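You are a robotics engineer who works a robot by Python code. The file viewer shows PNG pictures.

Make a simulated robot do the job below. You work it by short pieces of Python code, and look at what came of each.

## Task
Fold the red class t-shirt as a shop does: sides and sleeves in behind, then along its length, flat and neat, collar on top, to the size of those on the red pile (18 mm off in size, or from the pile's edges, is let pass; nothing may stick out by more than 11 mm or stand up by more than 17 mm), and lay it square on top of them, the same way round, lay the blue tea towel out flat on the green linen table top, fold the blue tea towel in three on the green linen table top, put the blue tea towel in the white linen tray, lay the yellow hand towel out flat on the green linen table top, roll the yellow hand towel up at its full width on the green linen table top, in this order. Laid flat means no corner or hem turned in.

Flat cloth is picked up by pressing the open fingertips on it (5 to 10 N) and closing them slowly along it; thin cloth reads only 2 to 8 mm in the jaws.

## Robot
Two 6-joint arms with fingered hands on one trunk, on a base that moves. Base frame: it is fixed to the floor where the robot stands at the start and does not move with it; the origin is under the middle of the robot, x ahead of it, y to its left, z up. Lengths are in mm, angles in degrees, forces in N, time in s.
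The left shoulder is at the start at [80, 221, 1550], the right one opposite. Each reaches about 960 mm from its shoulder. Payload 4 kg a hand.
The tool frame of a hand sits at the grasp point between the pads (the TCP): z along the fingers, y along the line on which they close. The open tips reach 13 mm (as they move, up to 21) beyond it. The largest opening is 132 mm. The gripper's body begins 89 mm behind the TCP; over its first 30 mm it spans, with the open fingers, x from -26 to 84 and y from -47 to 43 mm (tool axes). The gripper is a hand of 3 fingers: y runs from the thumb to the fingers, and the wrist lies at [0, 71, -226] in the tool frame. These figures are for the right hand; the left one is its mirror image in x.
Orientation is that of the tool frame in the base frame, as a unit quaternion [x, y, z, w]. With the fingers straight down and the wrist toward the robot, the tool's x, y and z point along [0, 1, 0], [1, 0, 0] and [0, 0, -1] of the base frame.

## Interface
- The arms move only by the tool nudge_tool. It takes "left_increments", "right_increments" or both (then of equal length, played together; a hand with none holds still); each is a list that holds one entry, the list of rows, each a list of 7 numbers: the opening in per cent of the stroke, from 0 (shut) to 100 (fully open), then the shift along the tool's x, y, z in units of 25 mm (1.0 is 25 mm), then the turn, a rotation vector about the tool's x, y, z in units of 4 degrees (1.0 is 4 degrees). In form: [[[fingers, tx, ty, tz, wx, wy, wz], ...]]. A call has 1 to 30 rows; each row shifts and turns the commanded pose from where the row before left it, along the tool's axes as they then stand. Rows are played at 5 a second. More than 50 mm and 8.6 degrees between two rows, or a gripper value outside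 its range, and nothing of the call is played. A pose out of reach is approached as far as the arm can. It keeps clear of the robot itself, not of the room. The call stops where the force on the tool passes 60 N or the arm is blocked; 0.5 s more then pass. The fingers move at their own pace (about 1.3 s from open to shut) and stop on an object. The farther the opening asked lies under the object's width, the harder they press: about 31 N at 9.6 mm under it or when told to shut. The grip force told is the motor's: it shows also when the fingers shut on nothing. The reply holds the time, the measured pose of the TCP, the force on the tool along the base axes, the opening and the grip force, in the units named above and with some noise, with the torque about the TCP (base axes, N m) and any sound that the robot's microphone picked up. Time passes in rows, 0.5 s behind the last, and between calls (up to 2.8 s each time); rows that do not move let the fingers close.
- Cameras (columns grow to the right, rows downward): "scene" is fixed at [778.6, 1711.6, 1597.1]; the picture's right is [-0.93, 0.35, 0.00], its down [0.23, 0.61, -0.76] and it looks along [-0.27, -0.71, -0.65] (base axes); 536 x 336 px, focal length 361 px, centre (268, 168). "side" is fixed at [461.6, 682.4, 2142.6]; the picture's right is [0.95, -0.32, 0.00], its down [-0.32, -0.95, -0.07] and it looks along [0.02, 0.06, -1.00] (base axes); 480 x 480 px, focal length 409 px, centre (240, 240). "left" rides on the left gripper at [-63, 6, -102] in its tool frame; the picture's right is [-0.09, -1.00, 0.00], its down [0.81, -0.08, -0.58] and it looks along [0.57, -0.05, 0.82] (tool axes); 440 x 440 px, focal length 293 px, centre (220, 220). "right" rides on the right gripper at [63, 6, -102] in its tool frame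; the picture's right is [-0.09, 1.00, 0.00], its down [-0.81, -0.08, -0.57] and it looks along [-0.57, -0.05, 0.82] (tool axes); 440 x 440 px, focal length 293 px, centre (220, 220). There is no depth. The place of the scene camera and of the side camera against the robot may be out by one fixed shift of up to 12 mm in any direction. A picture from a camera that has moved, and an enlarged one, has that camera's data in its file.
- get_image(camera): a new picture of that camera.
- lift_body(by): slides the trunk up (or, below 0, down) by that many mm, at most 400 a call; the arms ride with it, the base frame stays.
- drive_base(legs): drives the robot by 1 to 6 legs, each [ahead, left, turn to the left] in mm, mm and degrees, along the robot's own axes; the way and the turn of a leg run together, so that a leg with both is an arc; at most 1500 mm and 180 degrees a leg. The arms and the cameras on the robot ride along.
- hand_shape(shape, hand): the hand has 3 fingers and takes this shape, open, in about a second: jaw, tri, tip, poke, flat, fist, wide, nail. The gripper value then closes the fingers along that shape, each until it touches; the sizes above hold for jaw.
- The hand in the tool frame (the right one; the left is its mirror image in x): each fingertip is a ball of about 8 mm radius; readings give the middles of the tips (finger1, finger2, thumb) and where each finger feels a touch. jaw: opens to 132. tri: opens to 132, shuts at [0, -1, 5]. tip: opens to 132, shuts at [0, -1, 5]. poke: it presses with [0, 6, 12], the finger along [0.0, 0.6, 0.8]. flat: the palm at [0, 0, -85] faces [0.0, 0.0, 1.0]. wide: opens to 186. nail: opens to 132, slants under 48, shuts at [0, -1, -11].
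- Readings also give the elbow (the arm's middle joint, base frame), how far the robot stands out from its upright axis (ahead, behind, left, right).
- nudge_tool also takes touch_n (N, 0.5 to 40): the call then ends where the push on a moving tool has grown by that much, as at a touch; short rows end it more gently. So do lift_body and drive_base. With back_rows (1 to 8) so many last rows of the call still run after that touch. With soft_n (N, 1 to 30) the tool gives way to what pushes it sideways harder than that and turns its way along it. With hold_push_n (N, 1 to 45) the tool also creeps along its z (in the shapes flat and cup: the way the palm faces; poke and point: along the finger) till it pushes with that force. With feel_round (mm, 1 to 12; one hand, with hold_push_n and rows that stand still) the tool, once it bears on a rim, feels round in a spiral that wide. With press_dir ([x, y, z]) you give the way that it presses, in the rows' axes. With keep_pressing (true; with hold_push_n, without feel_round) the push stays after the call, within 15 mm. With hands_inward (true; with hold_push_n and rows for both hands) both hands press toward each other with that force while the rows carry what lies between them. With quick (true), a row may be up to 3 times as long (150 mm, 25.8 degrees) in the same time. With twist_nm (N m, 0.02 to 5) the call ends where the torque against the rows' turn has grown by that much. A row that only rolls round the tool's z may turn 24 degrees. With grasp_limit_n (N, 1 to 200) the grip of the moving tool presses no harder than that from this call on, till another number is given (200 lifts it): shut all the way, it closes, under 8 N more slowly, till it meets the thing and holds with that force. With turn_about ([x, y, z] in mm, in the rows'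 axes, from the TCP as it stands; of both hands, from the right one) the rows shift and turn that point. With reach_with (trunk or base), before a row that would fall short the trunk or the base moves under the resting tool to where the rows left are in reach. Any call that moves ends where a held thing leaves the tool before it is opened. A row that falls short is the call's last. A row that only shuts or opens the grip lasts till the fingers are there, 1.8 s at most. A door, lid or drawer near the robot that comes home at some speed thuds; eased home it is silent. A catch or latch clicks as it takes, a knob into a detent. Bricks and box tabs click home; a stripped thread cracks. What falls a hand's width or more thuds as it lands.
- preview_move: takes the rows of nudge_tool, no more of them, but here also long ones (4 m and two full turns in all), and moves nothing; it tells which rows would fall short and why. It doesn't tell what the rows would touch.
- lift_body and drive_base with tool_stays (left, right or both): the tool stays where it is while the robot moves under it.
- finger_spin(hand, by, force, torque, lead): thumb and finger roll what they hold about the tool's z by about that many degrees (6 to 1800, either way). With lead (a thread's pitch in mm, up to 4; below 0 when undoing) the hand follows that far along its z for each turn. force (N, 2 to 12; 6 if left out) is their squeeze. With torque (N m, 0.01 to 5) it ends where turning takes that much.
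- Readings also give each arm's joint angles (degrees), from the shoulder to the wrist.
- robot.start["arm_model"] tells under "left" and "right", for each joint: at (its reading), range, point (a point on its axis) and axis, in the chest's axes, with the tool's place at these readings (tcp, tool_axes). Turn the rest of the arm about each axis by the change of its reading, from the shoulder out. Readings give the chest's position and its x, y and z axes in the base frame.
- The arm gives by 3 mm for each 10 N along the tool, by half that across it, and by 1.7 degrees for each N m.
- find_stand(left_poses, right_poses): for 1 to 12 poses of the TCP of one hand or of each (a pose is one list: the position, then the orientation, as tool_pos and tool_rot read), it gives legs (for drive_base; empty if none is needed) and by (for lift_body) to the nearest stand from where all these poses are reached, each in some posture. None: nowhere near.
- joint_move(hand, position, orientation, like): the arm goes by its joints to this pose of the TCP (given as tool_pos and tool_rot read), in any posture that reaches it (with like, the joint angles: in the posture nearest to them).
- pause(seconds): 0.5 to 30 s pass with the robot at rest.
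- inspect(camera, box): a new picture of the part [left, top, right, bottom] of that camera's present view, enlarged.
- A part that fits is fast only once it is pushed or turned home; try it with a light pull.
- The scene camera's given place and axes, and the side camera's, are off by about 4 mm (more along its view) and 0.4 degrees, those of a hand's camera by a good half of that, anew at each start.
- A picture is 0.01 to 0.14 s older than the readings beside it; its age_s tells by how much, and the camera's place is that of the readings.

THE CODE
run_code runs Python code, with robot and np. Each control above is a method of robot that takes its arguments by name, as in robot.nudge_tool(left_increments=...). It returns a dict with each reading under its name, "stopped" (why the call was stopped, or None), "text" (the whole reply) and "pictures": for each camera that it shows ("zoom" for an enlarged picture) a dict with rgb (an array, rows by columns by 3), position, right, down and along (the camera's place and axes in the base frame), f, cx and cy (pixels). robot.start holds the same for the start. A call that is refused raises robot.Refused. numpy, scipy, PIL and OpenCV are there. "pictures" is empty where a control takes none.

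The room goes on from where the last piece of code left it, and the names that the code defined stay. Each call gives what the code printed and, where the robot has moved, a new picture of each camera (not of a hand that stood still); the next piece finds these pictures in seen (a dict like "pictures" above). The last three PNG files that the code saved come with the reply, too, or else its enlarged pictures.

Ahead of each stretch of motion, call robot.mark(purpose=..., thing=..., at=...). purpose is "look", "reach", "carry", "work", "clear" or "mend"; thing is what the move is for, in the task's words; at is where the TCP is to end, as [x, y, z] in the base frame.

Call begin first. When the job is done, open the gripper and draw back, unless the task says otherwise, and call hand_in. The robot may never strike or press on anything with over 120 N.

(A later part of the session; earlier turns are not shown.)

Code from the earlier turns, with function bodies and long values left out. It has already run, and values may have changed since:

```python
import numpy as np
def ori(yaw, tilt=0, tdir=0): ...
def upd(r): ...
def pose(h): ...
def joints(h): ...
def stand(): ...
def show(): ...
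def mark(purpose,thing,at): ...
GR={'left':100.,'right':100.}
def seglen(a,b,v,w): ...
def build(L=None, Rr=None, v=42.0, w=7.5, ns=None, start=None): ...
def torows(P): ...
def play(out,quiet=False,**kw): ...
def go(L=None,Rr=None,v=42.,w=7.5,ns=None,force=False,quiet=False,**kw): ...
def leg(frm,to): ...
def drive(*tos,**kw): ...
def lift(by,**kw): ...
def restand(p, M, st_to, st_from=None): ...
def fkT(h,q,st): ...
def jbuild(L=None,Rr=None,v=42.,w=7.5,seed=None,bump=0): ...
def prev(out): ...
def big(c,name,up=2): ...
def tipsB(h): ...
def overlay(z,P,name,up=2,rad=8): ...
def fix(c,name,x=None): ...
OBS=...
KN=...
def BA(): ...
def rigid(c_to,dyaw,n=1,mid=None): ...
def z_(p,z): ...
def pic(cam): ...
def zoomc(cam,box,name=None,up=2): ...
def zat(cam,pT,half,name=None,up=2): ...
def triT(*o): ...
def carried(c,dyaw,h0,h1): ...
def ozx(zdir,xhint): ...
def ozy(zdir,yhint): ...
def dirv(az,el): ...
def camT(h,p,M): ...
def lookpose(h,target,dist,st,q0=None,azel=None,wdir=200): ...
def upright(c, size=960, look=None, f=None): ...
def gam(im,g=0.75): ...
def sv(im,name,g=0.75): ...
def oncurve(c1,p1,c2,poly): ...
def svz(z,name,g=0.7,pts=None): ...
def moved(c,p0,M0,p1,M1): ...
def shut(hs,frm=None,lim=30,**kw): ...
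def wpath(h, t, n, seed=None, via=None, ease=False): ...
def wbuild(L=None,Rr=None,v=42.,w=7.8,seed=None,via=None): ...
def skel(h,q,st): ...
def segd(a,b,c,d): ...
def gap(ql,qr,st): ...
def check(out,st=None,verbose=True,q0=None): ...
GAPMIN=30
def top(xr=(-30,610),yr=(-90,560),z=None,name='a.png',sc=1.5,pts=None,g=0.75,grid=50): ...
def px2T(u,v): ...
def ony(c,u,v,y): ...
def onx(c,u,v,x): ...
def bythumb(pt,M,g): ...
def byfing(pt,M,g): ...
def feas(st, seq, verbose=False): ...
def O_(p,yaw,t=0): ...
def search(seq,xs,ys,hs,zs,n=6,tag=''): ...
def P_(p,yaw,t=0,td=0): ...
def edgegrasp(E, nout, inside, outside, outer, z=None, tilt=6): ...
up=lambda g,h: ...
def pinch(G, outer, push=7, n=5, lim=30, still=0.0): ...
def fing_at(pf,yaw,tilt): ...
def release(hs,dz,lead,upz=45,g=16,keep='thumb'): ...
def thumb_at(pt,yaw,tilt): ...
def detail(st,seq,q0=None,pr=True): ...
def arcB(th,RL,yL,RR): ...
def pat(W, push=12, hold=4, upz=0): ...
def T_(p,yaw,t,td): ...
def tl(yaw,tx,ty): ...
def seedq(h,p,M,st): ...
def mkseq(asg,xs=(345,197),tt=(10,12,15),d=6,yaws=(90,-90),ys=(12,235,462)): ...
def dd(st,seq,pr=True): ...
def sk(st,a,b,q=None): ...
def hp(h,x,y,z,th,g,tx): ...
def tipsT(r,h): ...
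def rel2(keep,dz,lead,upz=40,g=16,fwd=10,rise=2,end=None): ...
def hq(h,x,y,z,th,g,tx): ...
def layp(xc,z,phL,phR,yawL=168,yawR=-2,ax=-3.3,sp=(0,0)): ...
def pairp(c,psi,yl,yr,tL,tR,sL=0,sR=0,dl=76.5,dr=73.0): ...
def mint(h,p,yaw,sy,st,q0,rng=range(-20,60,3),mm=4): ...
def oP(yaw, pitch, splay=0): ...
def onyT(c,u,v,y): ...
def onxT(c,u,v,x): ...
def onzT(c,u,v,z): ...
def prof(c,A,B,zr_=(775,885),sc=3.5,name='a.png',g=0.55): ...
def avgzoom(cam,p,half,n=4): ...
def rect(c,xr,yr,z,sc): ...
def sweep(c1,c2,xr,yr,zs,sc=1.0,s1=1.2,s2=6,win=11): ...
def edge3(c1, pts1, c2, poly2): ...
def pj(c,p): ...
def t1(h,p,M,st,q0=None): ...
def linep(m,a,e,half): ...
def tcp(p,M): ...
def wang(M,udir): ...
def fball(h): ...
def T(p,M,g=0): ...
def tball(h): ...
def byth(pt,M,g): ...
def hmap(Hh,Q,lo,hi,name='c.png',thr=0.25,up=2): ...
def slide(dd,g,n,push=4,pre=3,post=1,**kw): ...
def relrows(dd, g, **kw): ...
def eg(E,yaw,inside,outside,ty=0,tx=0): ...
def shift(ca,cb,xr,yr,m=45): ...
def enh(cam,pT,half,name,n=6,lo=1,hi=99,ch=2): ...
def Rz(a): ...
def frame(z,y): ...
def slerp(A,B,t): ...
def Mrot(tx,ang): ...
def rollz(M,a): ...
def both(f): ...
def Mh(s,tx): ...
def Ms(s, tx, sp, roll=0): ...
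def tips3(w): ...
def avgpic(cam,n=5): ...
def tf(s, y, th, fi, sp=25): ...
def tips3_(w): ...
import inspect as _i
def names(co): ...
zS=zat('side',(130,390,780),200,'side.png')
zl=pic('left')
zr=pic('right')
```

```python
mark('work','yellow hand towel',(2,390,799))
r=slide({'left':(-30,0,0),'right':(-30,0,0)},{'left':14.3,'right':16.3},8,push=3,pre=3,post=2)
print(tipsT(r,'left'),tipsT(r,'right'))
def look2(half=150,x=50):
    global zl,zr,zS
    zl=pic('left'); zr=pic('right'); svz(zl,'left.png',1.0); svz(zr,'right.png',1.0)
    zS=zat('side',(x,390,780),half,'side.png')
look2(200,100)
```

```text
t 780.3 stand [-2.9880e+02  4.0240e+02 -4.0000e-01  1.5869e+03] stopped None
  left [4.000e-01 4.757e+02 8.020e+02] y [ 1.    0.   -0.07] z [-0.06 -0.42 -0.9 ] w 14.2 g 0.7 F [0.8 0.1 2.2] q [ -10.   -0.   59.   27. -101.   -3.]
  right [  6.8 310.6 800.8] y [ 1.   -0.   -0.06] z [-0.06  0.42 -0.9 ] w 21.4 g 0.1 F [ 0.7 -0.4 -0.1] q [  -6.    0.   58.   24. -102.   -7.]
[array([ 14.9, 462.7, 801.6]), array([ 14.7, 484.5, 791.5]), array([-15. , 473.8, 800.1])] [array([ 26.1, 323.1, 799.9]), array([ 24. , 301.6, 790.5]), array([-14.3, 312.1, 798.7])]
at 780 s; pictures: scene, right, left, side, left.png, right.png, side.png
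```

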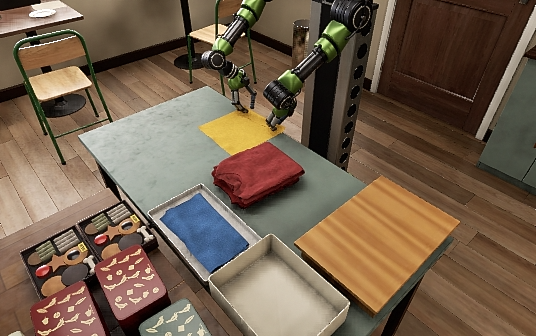

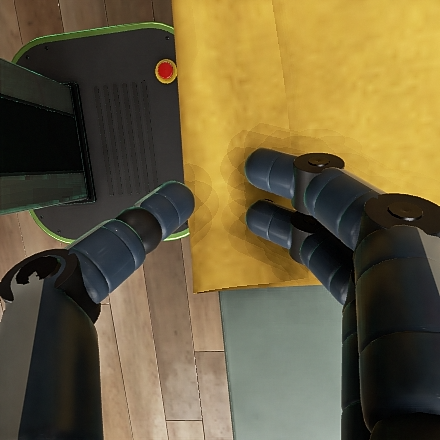

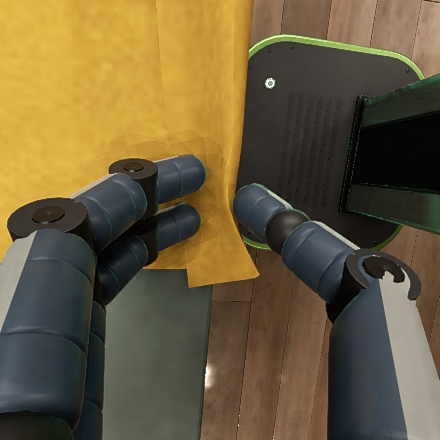

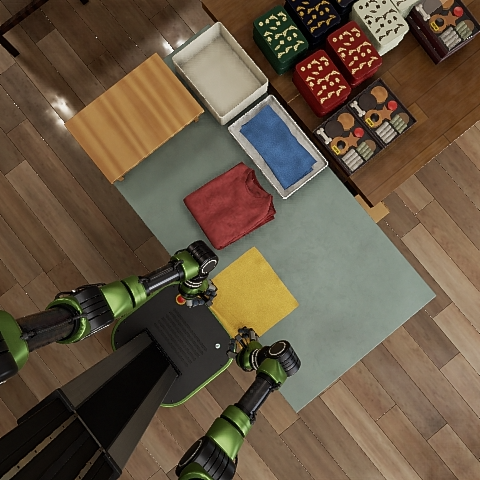

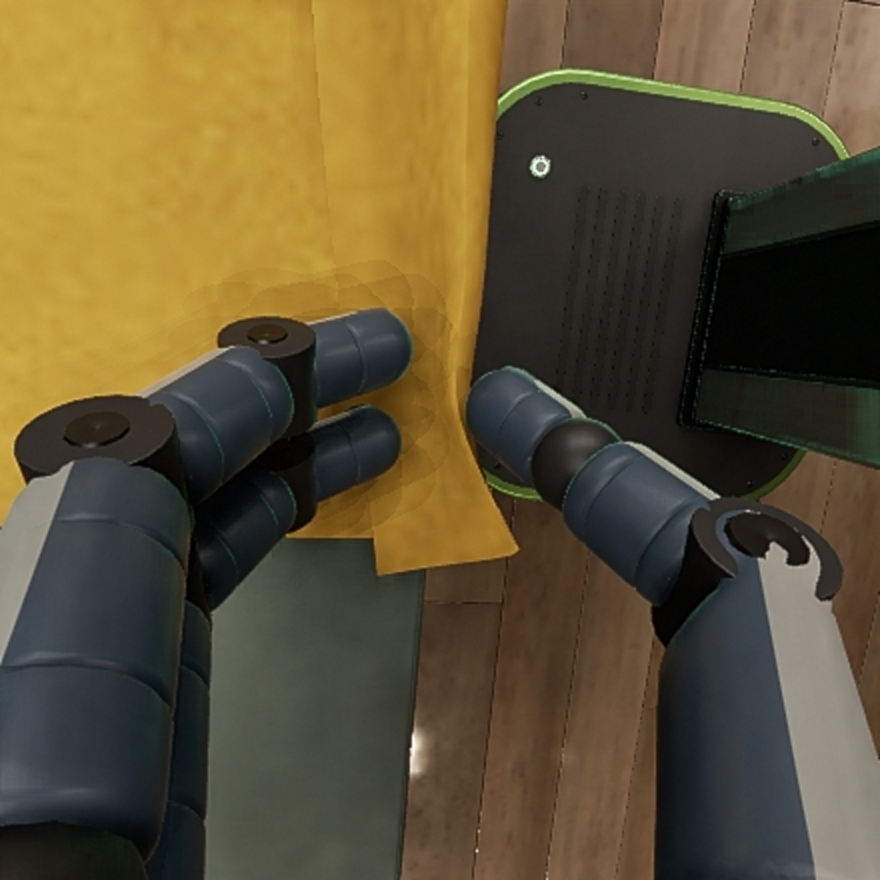

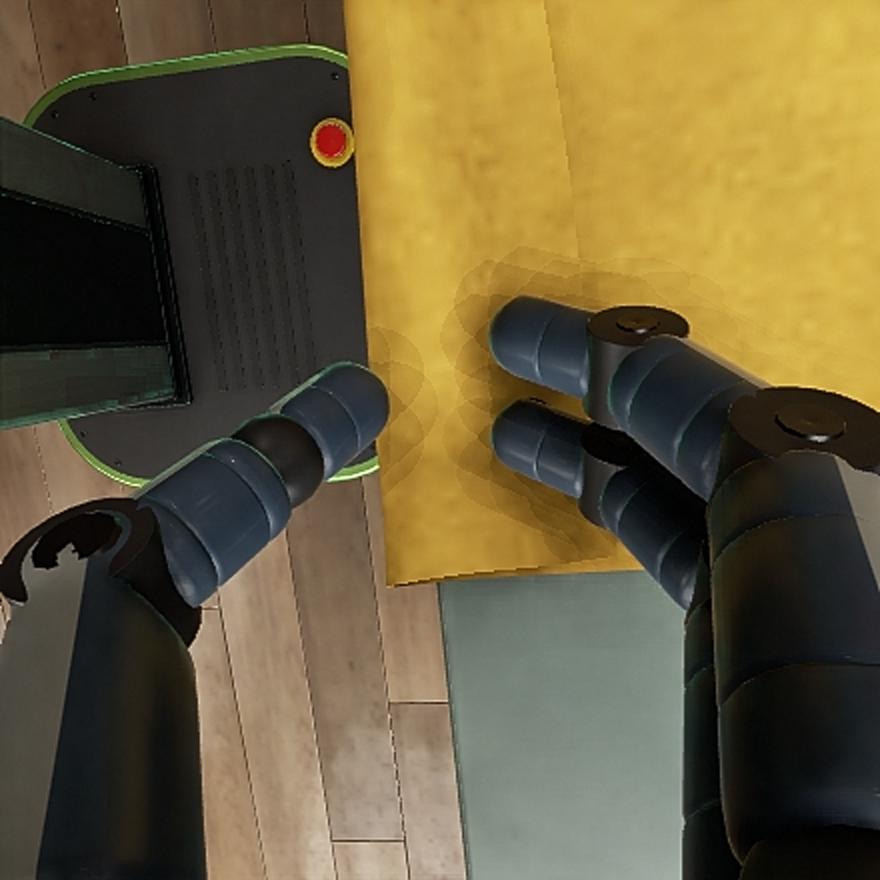

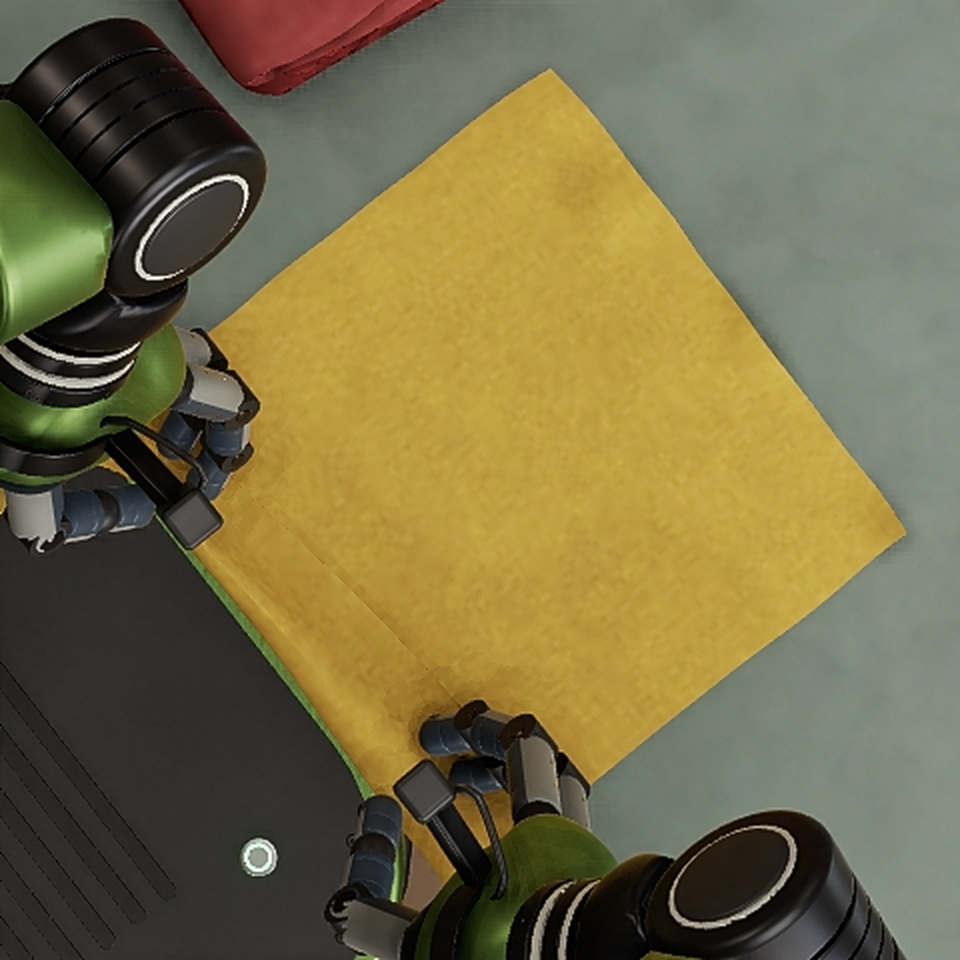

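```python
for uv in [(344,0),(357,200),(368,360),(387,585)]: print('R rear',onzT(zr,*uv,783))
for uv in [(544,0),(578,240),(615,557)]: print('R hem',onzT(zr,*uv,783))
print([onzT(zr,*uv,780) for uv in [(439,583),(467,879)]])
for uv in [(508,0),(492,200),(472,380),(518,550)]: print('L rear',onzT(zl,*uv,788))
for uv in [(312,0),(330,250),(377,574)]: print('L hem',onzT(zl,*uv,783))
print([onzT(zl,*uv,780) for uv in [(424,572),(403,879)]])
FR=(24,789.6)
path=[(-22,793),(-23,781),(-13,779.5),(-10.5,787),(-9,795)]
Rr=[tf(-1,312.5,t,FR) for t in path]
for w in Rr: print(tips3(w),round(w[2],1),np.degrees(np.arcsin(w[1][2,1])).round(1))
```

```text
R rear [ -9.  396.9 783. ]
R rear [-10.8 357.  783. ]
R rear [-12.2 321.5 783. ]
R rear [-13.5 265.3 783. ]
R hem [ 32.4 391.1 783. ]
R hem [ 37.1 343.4 783. ]
R hem [ 42.5 270.2 783. ]
[array([ -0.8, 264. , 780. ]), array([-7.000e-01,  1.757e+02,  7.800e+02])]
L rear [ -6.8 390.6 788. ]
L rear [ -7.6 429.7 788. ]
L rear [ -7.2 469.  788. ]
L rear [-22.6 509.3 788. ]
L hem [ 33.3 393.9 783. ]
L hem [ 26.8 443.2 783. ]
L hem [ 11.  519.1 783. ]
[array([ -1. , 519.3, 780. ]), array([ -2.9, 611.5, 780. ])]
[array([ 23.4, 323.8, 799.7]), array([ 24. , 302. , 789.6]), array([-22. , 312.5, 793. ])] 22.5 3.2
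[array([ 20.9, 323.8, 799.3]), array([ 24. , 302. , 789.6]), array([-23. , 312.5, 781. ])] 23.8 17.6
[array([ 19.8, 323.8, 798.8]), array([ 24. , 302. , 789.6]), array([-13. , 312.5, 779.5])] 16.6 24.2
[array([ 21.5, 323.8, 799.4]), array([ 24. , 302. , 789.6]), array([-10.5, 312.5, 787. ])] 13.7 14.3
[array([ 23.8, 323.8, 799.7]), array([ 24. , 302. , 789.6]), array([ -9. , 312.5, 795. ])] 12.8 1.0
at 780 s; pictures: none, as the robot has not moved
```

```python
path=[(-23,794),(-24,778),(-14,776.5),(-12,786),(-10,795.5)]
Rr=[tf(-1,312.5,t,FR) for t in path]
mark('work','yellow hand towel',Rr[-1][0])
r=go(None,Rr,v=25,w=18)
print(tipsT(r,'left'),tipsT(r,'right'))
look2(150,40)
```

```text
Traceback (most recent call last):
  File "code364", line 4, in <module>
    r=go(None,Rr,v=25,w=18)
Refused: row 2 steps farther than a row can; nothing moved
at 780 s; pictures: scene, side
```

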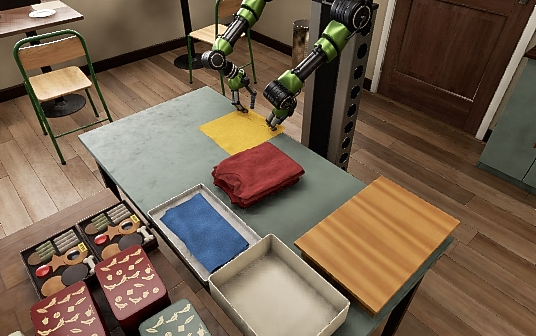

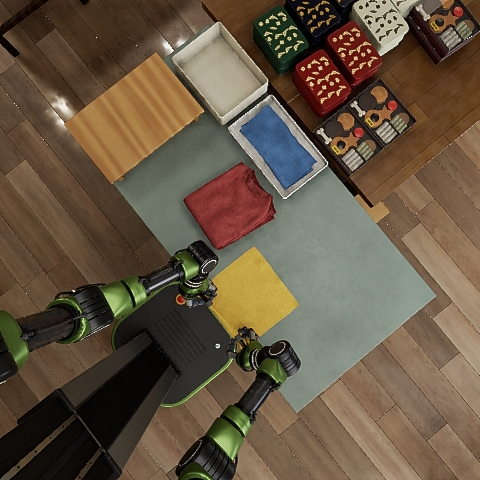

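```python
r=go(None,Rr,v=4,w=3.5)
print(tipsT(r,'left'),tipsT(r,'right'))
look2(150,40)
```

```text
t 784.8 stand [-2.987e+02  4.023e+02 -4.000e-01  1.587e+03] stopped None
  left [4.000e-01 4.755e+02 8.020e+02] y [ 1.    0.   -0.07] z [-0.06 -0.42 -0.9 ] w 13.7 g 0.7 F [-0.6  0.7  2.4] q [ -10.   -0.   59.   27. -101.   -3.]
  right [  7.1 310.7 798.4] y [ 1.   -0.    0.01] z [ 0.01  0.42 -0.91] w 18.3 g 0.1 F [ 0.6 -1.3  4.3] q [ -6.  -3.  62.  23. -99.  -8.]
[array([ 14.8, 462.6, 801.6]), array([ 14.1, 484.2, 791.6]), array([-15.1, 473.6, 800.1])] [array([ 24.4, 323.8, 799.1]), array([ 24.4, 302.8, 787.7]), array([-11.5, 311.6, 795. ])]
at 785 s; pictures: scene, right, side, left.png, right.png, side.png
```

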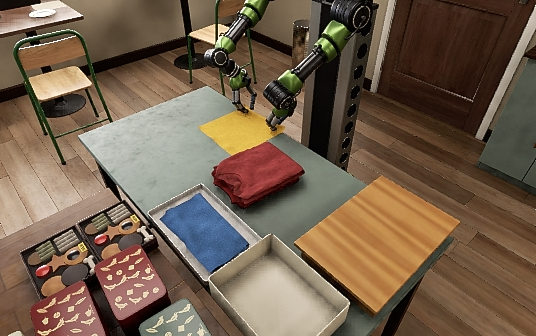

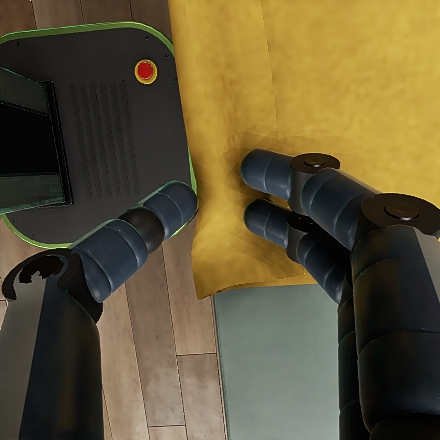

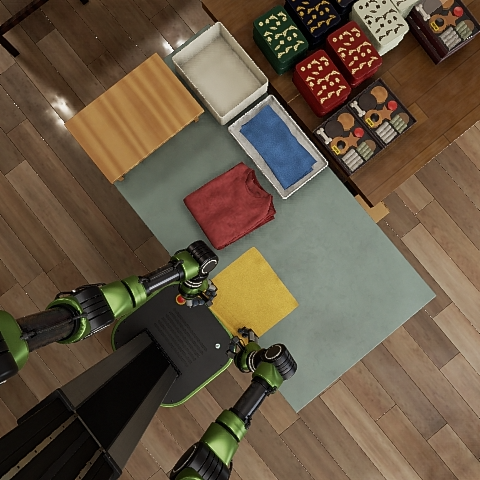

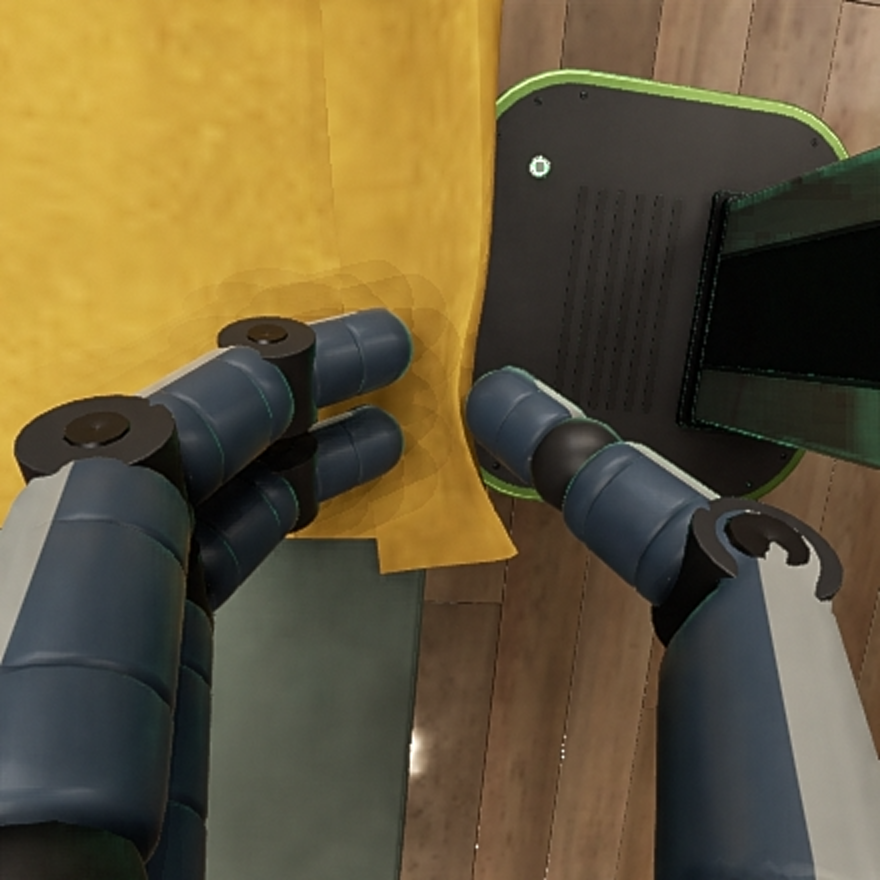

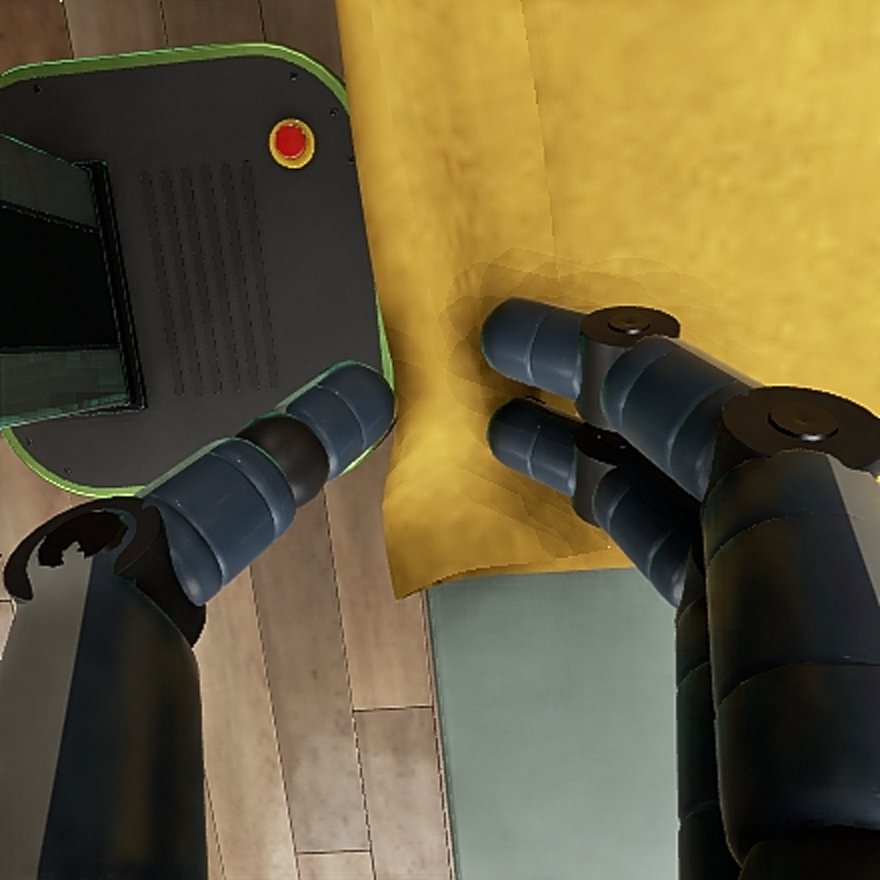

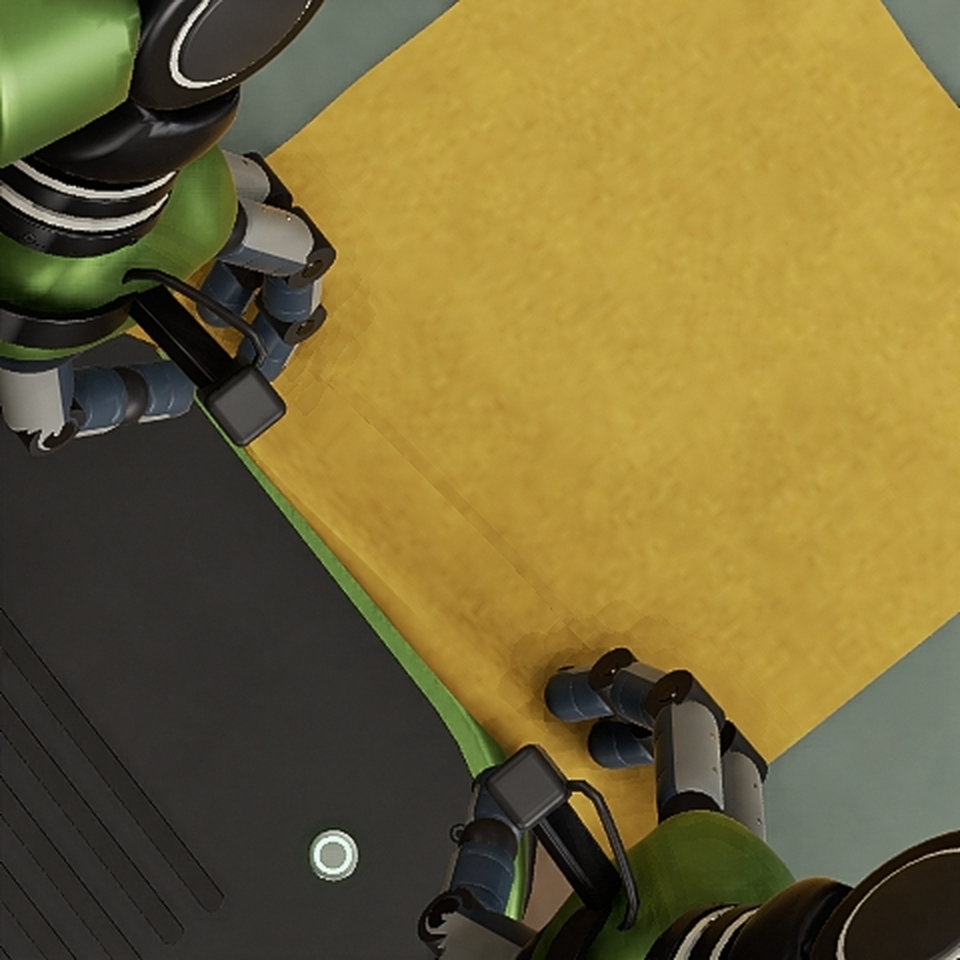

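```python
zl2=zat('left',(0,480,790),45,'zl.png')
zr2=zat('right',(5,300,790),45,'zr.png')
zs=zat('scene',(10,400,790),110,'zs.png')
```

```text
at 785 s; pictures: zl.png, zr.png, zs.png
```

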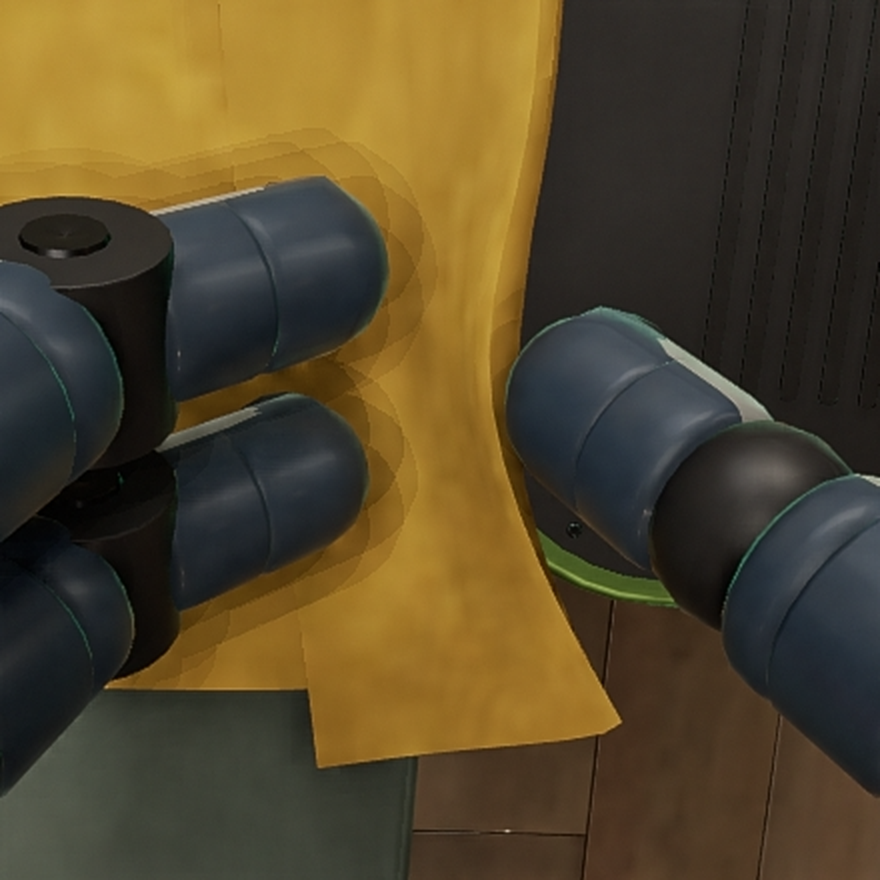

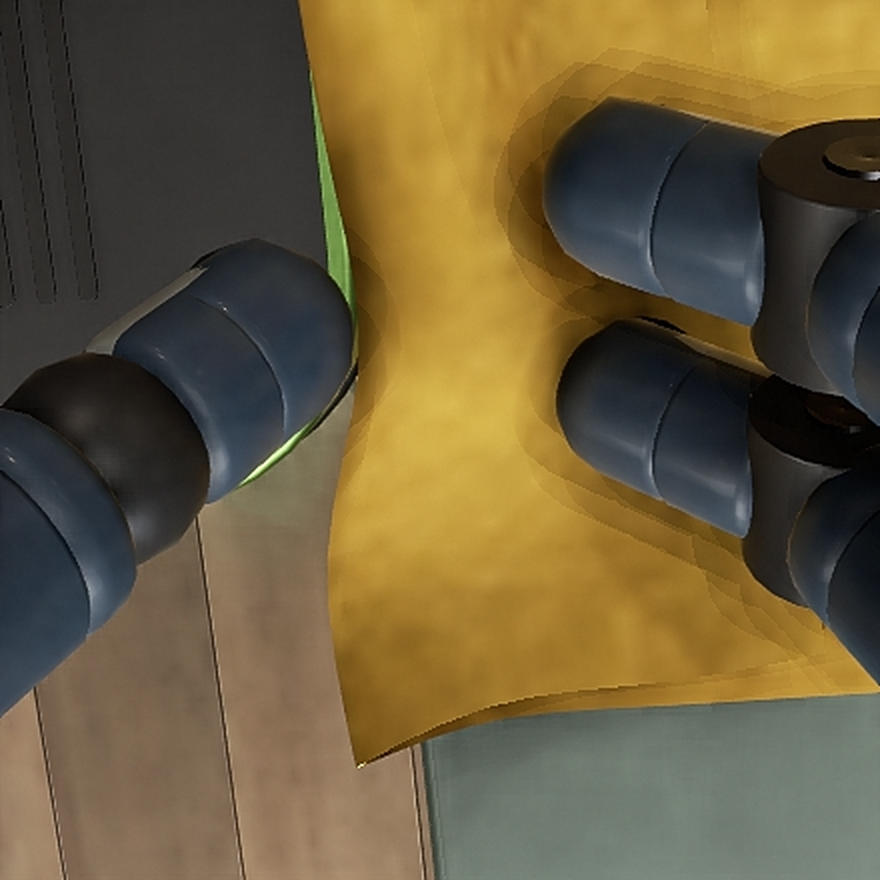

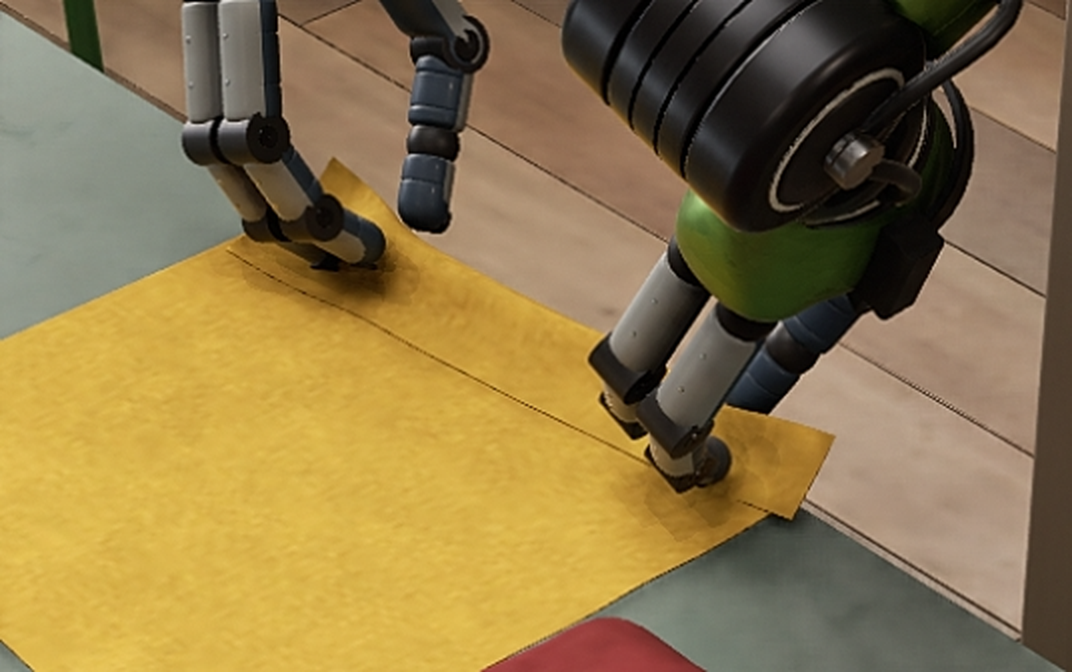

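```python
print(zs['rgb'].shape, zr2['rgb'].shape)
print(triT((zs,333,157),(zr2,360,767)), triT((zs,835,436),(zl2,620,720)), triT((zs,793,519),(zl2,317,767)))
ridge=[(333,157),(360,180),(385,205),(400,225),(425,242),(470,268),(540,302),(600,330),(728,405),(835,436)]
for o in edge3(zr2,[(330,600),(340,500),(357,400),(355,300),(330,170),(300,10)],zs,ridge): print(o)
for o in edge3(zl2,[(560,600),(510,480),(490,380),(520,150),(545,10)],zs,ridge): print(o)
```

```text
(336, 536, 3) (440, 440, 3)
(array([ -6.9, 268.9, 796.2]), [1.0, 1.0]) (array([-21. , 507.6, 794.2]), [0.4, 0.4]) (array([  9.2, 519.6, 782.5]), [1.0, 1.0])
(array([ -8. , 285. , 792.8]), [0.0, 0.0])
(array([ -5.8, 295.4, 792.7]), [0.0, 0.0])
(array([ -3. , 305.4, 793. ]), [0.0, 0.0])
(array([ -2.6, 315.2, 790. ]), [0.0, 0.0])
(array([ -4. , 328.2, 788.4]), [0.0, 0.0])
(array([ -5.2, 343.8, 787.8]), [0.1, 0.1])
(array([-12.3, 494.1, 797. ]), [0.1, 0.1])
(array([ -5.8, 481.9, 798.4]), [0.0, 0.0])
(array([ -2.9, 472.4, 799. ]), [0.1, 0.1])
(array([ -4. , 451. , 797.4]), [0.1, 0.1])
(array([ -5.3, 438. , 795.7]), [0.2, 0.2])
at 785 s; pictures: none, as the robot has not moved
```

```python
FR=(24.4,790.2)
Rr=[tf(-1,312.5,t,FR) for t in [(-5.5,795.5),(-2,798.5)]]
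print([round(w[2],1) for w in Rr])
mark('work','yellow hand towel',Rr[-1][0])
r=go(None,Rr,v=2,w=2.5)
print(tipsT(r,'left'),tipsT(r,'right'))
zl2=zat('left',(0,450,790),70,'zl.png')
zr2=zat('right',(5,320,790),70,'zr.png')
zs=zat('scene',(10,400,790),110,'zs.png')
```

```text
[10.4, 8.3]
t 786.3 stand [-2.9880e+02  4.0240e+02 -4.0000e-01  1.5884e+03] stopped None
  left [2.000e-01 4.756e+02 8.020e+02] y [ 1.    0.   -0.07] z [-0.06 -0.42 -0.9 ] w 13.7 g 0.9 F [ 1.  -0.5  1.2] q [ -10.   -0.   59.   27. -101.   -3.]
  right [ 11.  311.1 800.7] y [ 1.   -0.   -0.09] z [-0.08  0.43 -0.9 ] w 10.1 g 2.2 F [-0.   0.2  0. ] q [  -6.    2.   55.   24. -103.   -7.]
[array([ 14.6, 462.6, 801.6]), array([ 13.9, 484.2, 791.6]), array([-15.3, 473.7, 800.1])] [array([ 21.4, 323.9, 800.9]), array([ 19. , 302.7, 791.5]), array([ -0.8, 312.5, 799. ])]
at 786 s; pictures: scene, right, side, zl.png, zr.png, zs.png
```

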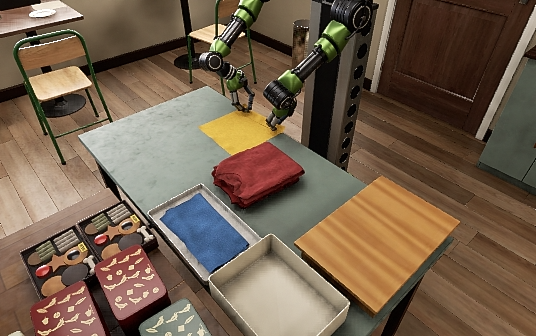

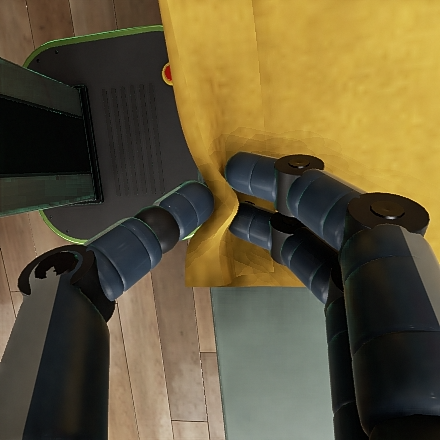

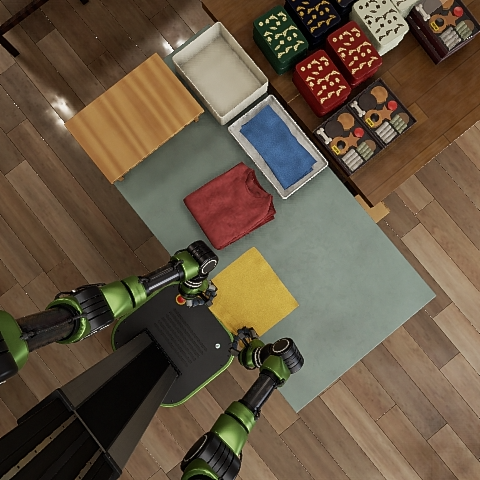

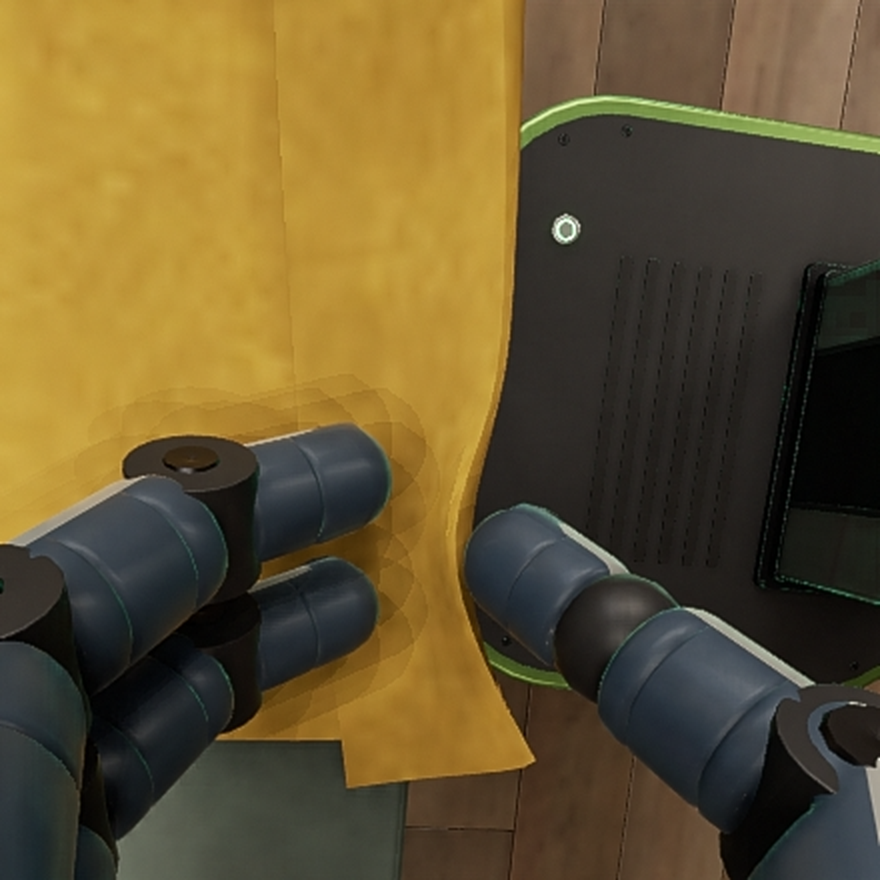

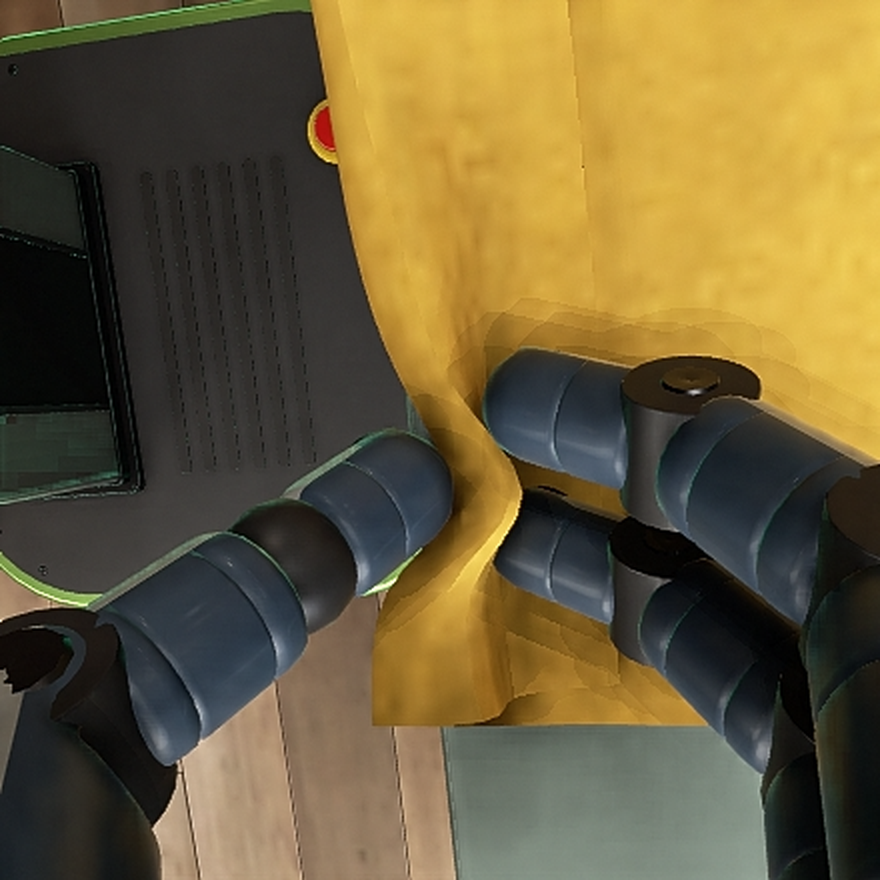

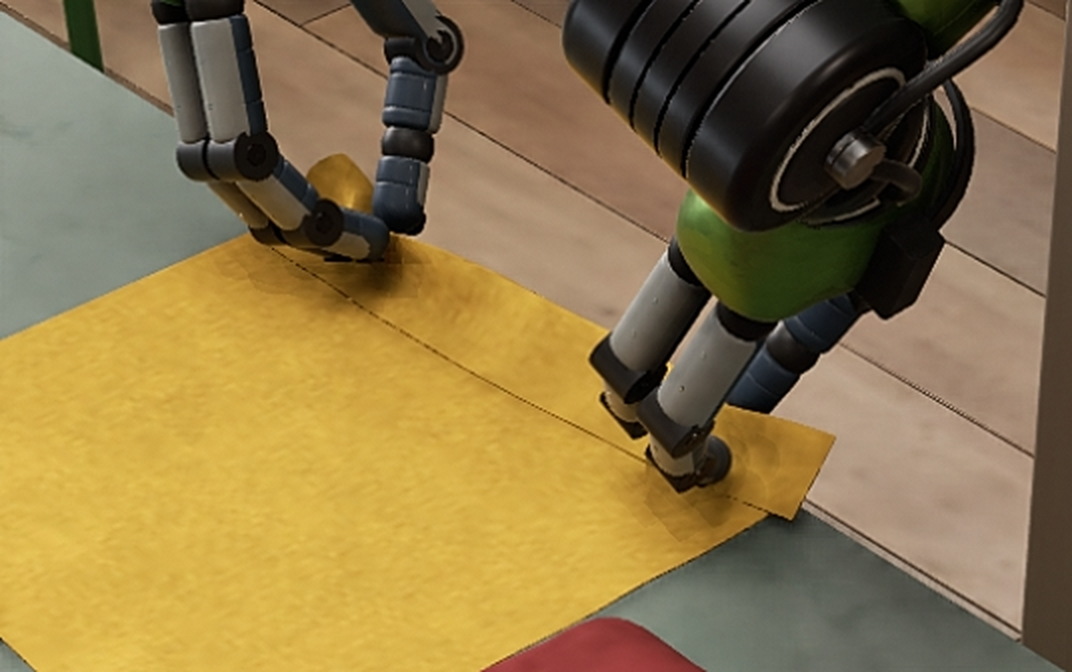

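```python
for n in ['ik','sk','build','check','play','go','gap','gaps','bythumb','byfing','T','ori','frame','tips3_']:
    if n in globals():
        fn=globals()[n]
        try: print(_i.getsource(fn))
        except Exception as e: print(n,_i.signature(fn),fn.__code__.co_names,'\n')
print(KN,GAPMIN,OBS, GR)
print([(j['range']) for j in robot.start['arm_model']['left']['joints']] if 'joints' in robot.start['arm_model']['left'] else robot.start['arm_model']['left'])
```

```text
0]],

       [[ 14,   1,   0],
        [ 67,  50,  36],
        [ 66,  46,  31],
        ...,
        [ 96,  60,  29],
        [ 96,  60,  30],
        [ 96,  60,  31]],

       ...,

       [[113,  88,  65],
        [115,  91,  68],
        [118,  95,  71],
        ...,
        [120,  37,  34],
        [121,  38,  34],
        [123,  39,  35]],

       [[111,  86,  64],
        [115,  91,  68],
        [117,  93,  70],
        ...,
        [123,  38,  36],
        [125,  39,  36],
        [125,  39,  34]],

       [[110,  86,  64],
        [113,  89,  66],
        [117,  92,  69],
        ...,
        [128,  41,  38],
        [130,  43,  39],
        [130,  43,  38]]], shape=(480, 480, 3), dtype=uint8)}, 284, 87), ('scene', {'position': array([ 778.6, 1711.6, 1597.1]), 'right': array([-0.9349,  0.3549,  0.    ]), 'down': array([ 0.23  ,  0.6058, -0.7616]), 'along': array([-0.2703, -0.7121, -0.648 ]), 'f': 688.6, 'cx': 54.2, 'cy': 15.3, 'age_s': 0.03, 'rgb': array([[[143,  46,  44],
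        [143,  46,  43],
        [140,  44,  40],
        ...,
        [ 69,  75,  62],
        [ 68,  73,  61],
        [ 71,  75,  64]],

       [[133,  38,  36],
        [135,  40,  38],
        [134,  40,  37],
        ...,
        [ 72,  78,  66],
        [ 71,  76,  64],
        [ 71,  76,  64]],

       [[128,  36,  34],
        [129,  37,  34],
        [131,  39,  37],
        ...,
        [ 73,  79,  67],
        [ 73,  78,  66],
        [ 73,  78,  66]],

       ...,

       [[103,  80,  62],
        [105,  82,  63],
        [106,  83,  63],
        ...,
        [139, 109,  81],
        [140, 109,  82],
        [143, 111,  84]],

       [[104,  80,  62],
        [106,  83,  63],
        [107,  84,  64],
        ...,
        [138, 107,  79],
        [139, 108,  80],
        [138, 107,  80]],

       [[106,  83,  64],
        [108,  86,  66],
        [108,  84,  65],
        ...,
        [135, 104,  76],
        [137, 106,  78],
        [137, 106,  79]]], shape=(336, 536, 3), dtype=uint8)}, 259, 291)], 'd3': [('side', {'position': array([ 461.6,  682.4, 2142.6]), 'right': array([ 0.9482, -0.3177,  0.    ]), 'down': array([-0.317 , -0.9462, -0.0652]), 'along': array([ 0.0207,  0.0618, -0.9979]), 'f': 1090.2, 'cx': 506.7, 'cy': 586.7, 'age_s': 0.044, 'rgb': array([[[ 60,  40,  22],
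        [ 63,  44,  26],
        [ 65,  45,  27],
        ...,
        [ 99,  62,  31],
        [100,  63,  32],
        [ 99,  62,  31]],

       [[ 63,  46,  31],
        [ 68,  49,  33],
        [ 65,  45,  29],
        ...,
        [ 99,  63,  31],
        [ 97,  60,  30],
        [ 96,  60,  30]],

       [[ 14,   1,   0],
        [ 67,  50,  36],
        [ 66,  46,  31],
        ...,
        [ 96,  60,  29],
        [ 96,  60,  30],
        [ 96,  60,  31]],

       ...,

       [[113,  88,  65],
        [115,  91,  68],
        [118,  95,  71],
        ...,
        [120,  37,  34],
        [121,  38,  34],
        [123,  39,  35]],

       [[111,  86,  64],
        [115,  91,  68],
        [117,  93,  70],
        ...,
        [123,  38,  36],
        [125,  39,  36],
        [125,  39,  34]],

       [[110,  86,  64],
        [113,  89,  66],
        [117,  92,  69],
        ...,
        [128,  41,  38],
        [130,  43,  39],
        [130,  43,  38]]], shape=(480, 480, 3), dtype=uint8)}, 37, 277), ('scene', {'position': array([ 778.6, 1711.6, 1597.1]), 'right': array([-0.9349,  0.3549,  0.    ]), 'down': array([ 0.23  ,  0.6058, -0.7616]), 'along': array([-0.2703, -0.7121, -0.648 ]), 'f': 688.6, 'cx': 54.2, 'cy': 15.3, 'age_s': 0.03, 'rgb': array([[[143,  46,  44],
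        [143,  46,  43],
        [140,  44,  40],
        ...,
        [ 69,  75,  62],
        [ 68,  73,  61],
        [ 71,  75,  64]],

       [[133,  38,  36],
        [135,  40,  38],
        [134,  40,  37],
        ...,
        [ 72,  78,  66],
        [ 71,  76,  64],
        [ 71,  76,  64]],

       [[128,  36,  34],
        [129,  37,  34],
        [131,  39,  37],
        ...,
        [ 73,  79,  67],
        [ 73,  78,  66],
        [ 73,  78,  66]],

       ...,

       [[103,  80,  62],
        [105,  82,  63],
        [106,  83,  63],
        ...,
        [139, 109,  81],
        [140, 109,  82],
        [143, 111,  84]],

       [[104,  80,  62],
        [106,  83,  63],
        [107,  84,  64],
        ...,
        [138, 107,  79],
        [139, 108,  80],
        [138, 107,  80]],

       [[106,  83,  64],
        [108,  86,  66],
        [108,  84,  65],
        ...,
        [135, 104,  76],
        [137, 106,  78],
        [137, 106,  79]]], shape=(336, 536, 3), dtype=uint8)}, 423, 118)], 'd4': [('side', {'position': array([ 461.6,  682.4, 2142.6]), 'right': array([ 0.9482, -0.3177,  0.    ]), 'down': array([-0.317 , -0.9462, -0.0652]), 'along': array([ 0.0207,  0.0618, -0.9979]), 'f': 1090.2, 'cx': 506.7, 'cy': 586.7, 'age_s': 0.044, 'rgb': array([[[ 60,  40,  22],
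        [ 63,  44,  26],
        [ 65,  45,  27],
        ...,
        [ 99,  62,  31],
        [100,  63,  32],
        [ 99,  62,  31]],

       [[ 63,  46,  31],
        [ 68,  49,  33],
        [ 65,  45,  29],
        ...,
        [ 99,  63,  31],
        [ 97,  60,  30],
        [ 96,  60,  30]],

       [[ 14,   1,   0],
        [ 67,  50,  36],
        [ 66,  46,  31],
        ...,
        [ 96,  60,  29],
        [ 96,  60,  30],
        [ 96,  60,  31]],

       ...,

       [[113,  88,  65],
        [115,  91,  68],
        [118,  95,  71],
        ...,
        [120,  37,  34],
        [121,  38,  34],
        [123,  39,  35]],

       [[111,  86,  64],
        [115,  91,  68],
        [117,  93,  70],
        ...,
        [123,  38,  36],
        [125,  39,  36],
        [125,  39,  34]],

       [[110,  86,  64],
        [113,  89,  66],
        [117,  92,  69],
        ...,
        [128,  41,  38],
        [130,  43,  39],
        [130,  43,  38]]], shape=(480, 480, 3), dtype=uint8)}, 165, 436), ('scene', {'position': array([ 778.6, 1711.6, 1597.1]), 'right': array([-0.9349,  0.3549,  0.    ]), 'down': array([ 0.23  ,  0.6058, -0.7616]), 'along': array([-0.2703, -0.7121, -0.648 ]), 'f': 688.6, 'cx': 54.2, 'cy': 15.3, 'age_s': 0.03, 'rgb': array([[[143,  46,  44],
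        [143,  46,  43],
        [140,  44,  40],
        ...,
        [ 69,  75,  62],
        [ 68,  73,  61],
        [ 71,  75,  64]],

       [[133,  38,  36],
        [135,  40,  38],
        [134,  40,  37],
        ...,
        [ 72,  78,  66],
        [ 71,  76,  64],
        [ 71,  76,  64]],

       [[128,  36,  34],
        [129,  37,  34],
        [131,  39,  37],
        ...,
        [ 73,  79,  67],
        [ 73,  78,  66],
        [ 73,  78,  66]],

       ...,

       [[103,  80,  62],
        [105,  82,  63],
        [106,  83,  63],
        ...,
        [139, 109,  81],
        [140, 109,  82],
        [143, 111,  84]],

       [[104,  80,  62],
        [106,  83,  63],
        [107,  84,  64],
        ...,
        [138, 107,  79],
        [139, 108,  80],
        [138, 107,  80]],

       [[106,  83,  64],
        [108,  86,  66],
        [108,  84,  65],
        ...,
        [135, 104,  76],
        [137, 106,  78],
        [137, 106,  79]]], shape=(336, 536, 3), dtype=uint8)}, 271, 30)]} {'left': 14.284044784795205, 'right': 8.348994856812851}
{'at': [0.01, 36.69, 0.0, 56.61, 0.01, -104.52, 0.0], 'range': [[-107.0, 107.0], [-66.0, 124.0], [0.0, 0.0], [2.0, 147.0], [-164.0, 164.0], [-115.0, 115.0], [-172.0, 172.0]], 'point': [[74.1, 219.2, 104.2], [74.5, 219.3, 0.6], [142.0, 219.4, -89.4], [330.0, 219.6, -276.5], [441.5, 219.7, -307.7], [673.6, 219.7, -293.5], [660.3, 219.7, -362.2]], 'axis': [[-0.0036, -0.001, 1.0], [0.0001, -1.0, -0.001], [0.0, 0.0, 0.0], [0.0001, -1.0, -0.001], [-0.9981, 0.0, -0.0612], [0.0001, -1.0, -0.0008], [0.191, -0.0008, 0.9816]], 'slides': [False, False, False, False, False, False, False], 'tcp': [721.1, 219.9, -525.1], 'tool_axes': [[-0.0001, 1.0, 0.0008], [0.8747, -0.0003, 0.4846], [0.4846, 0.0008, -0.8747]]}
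at 786 s; pictures: none, as the robot has not moved
```

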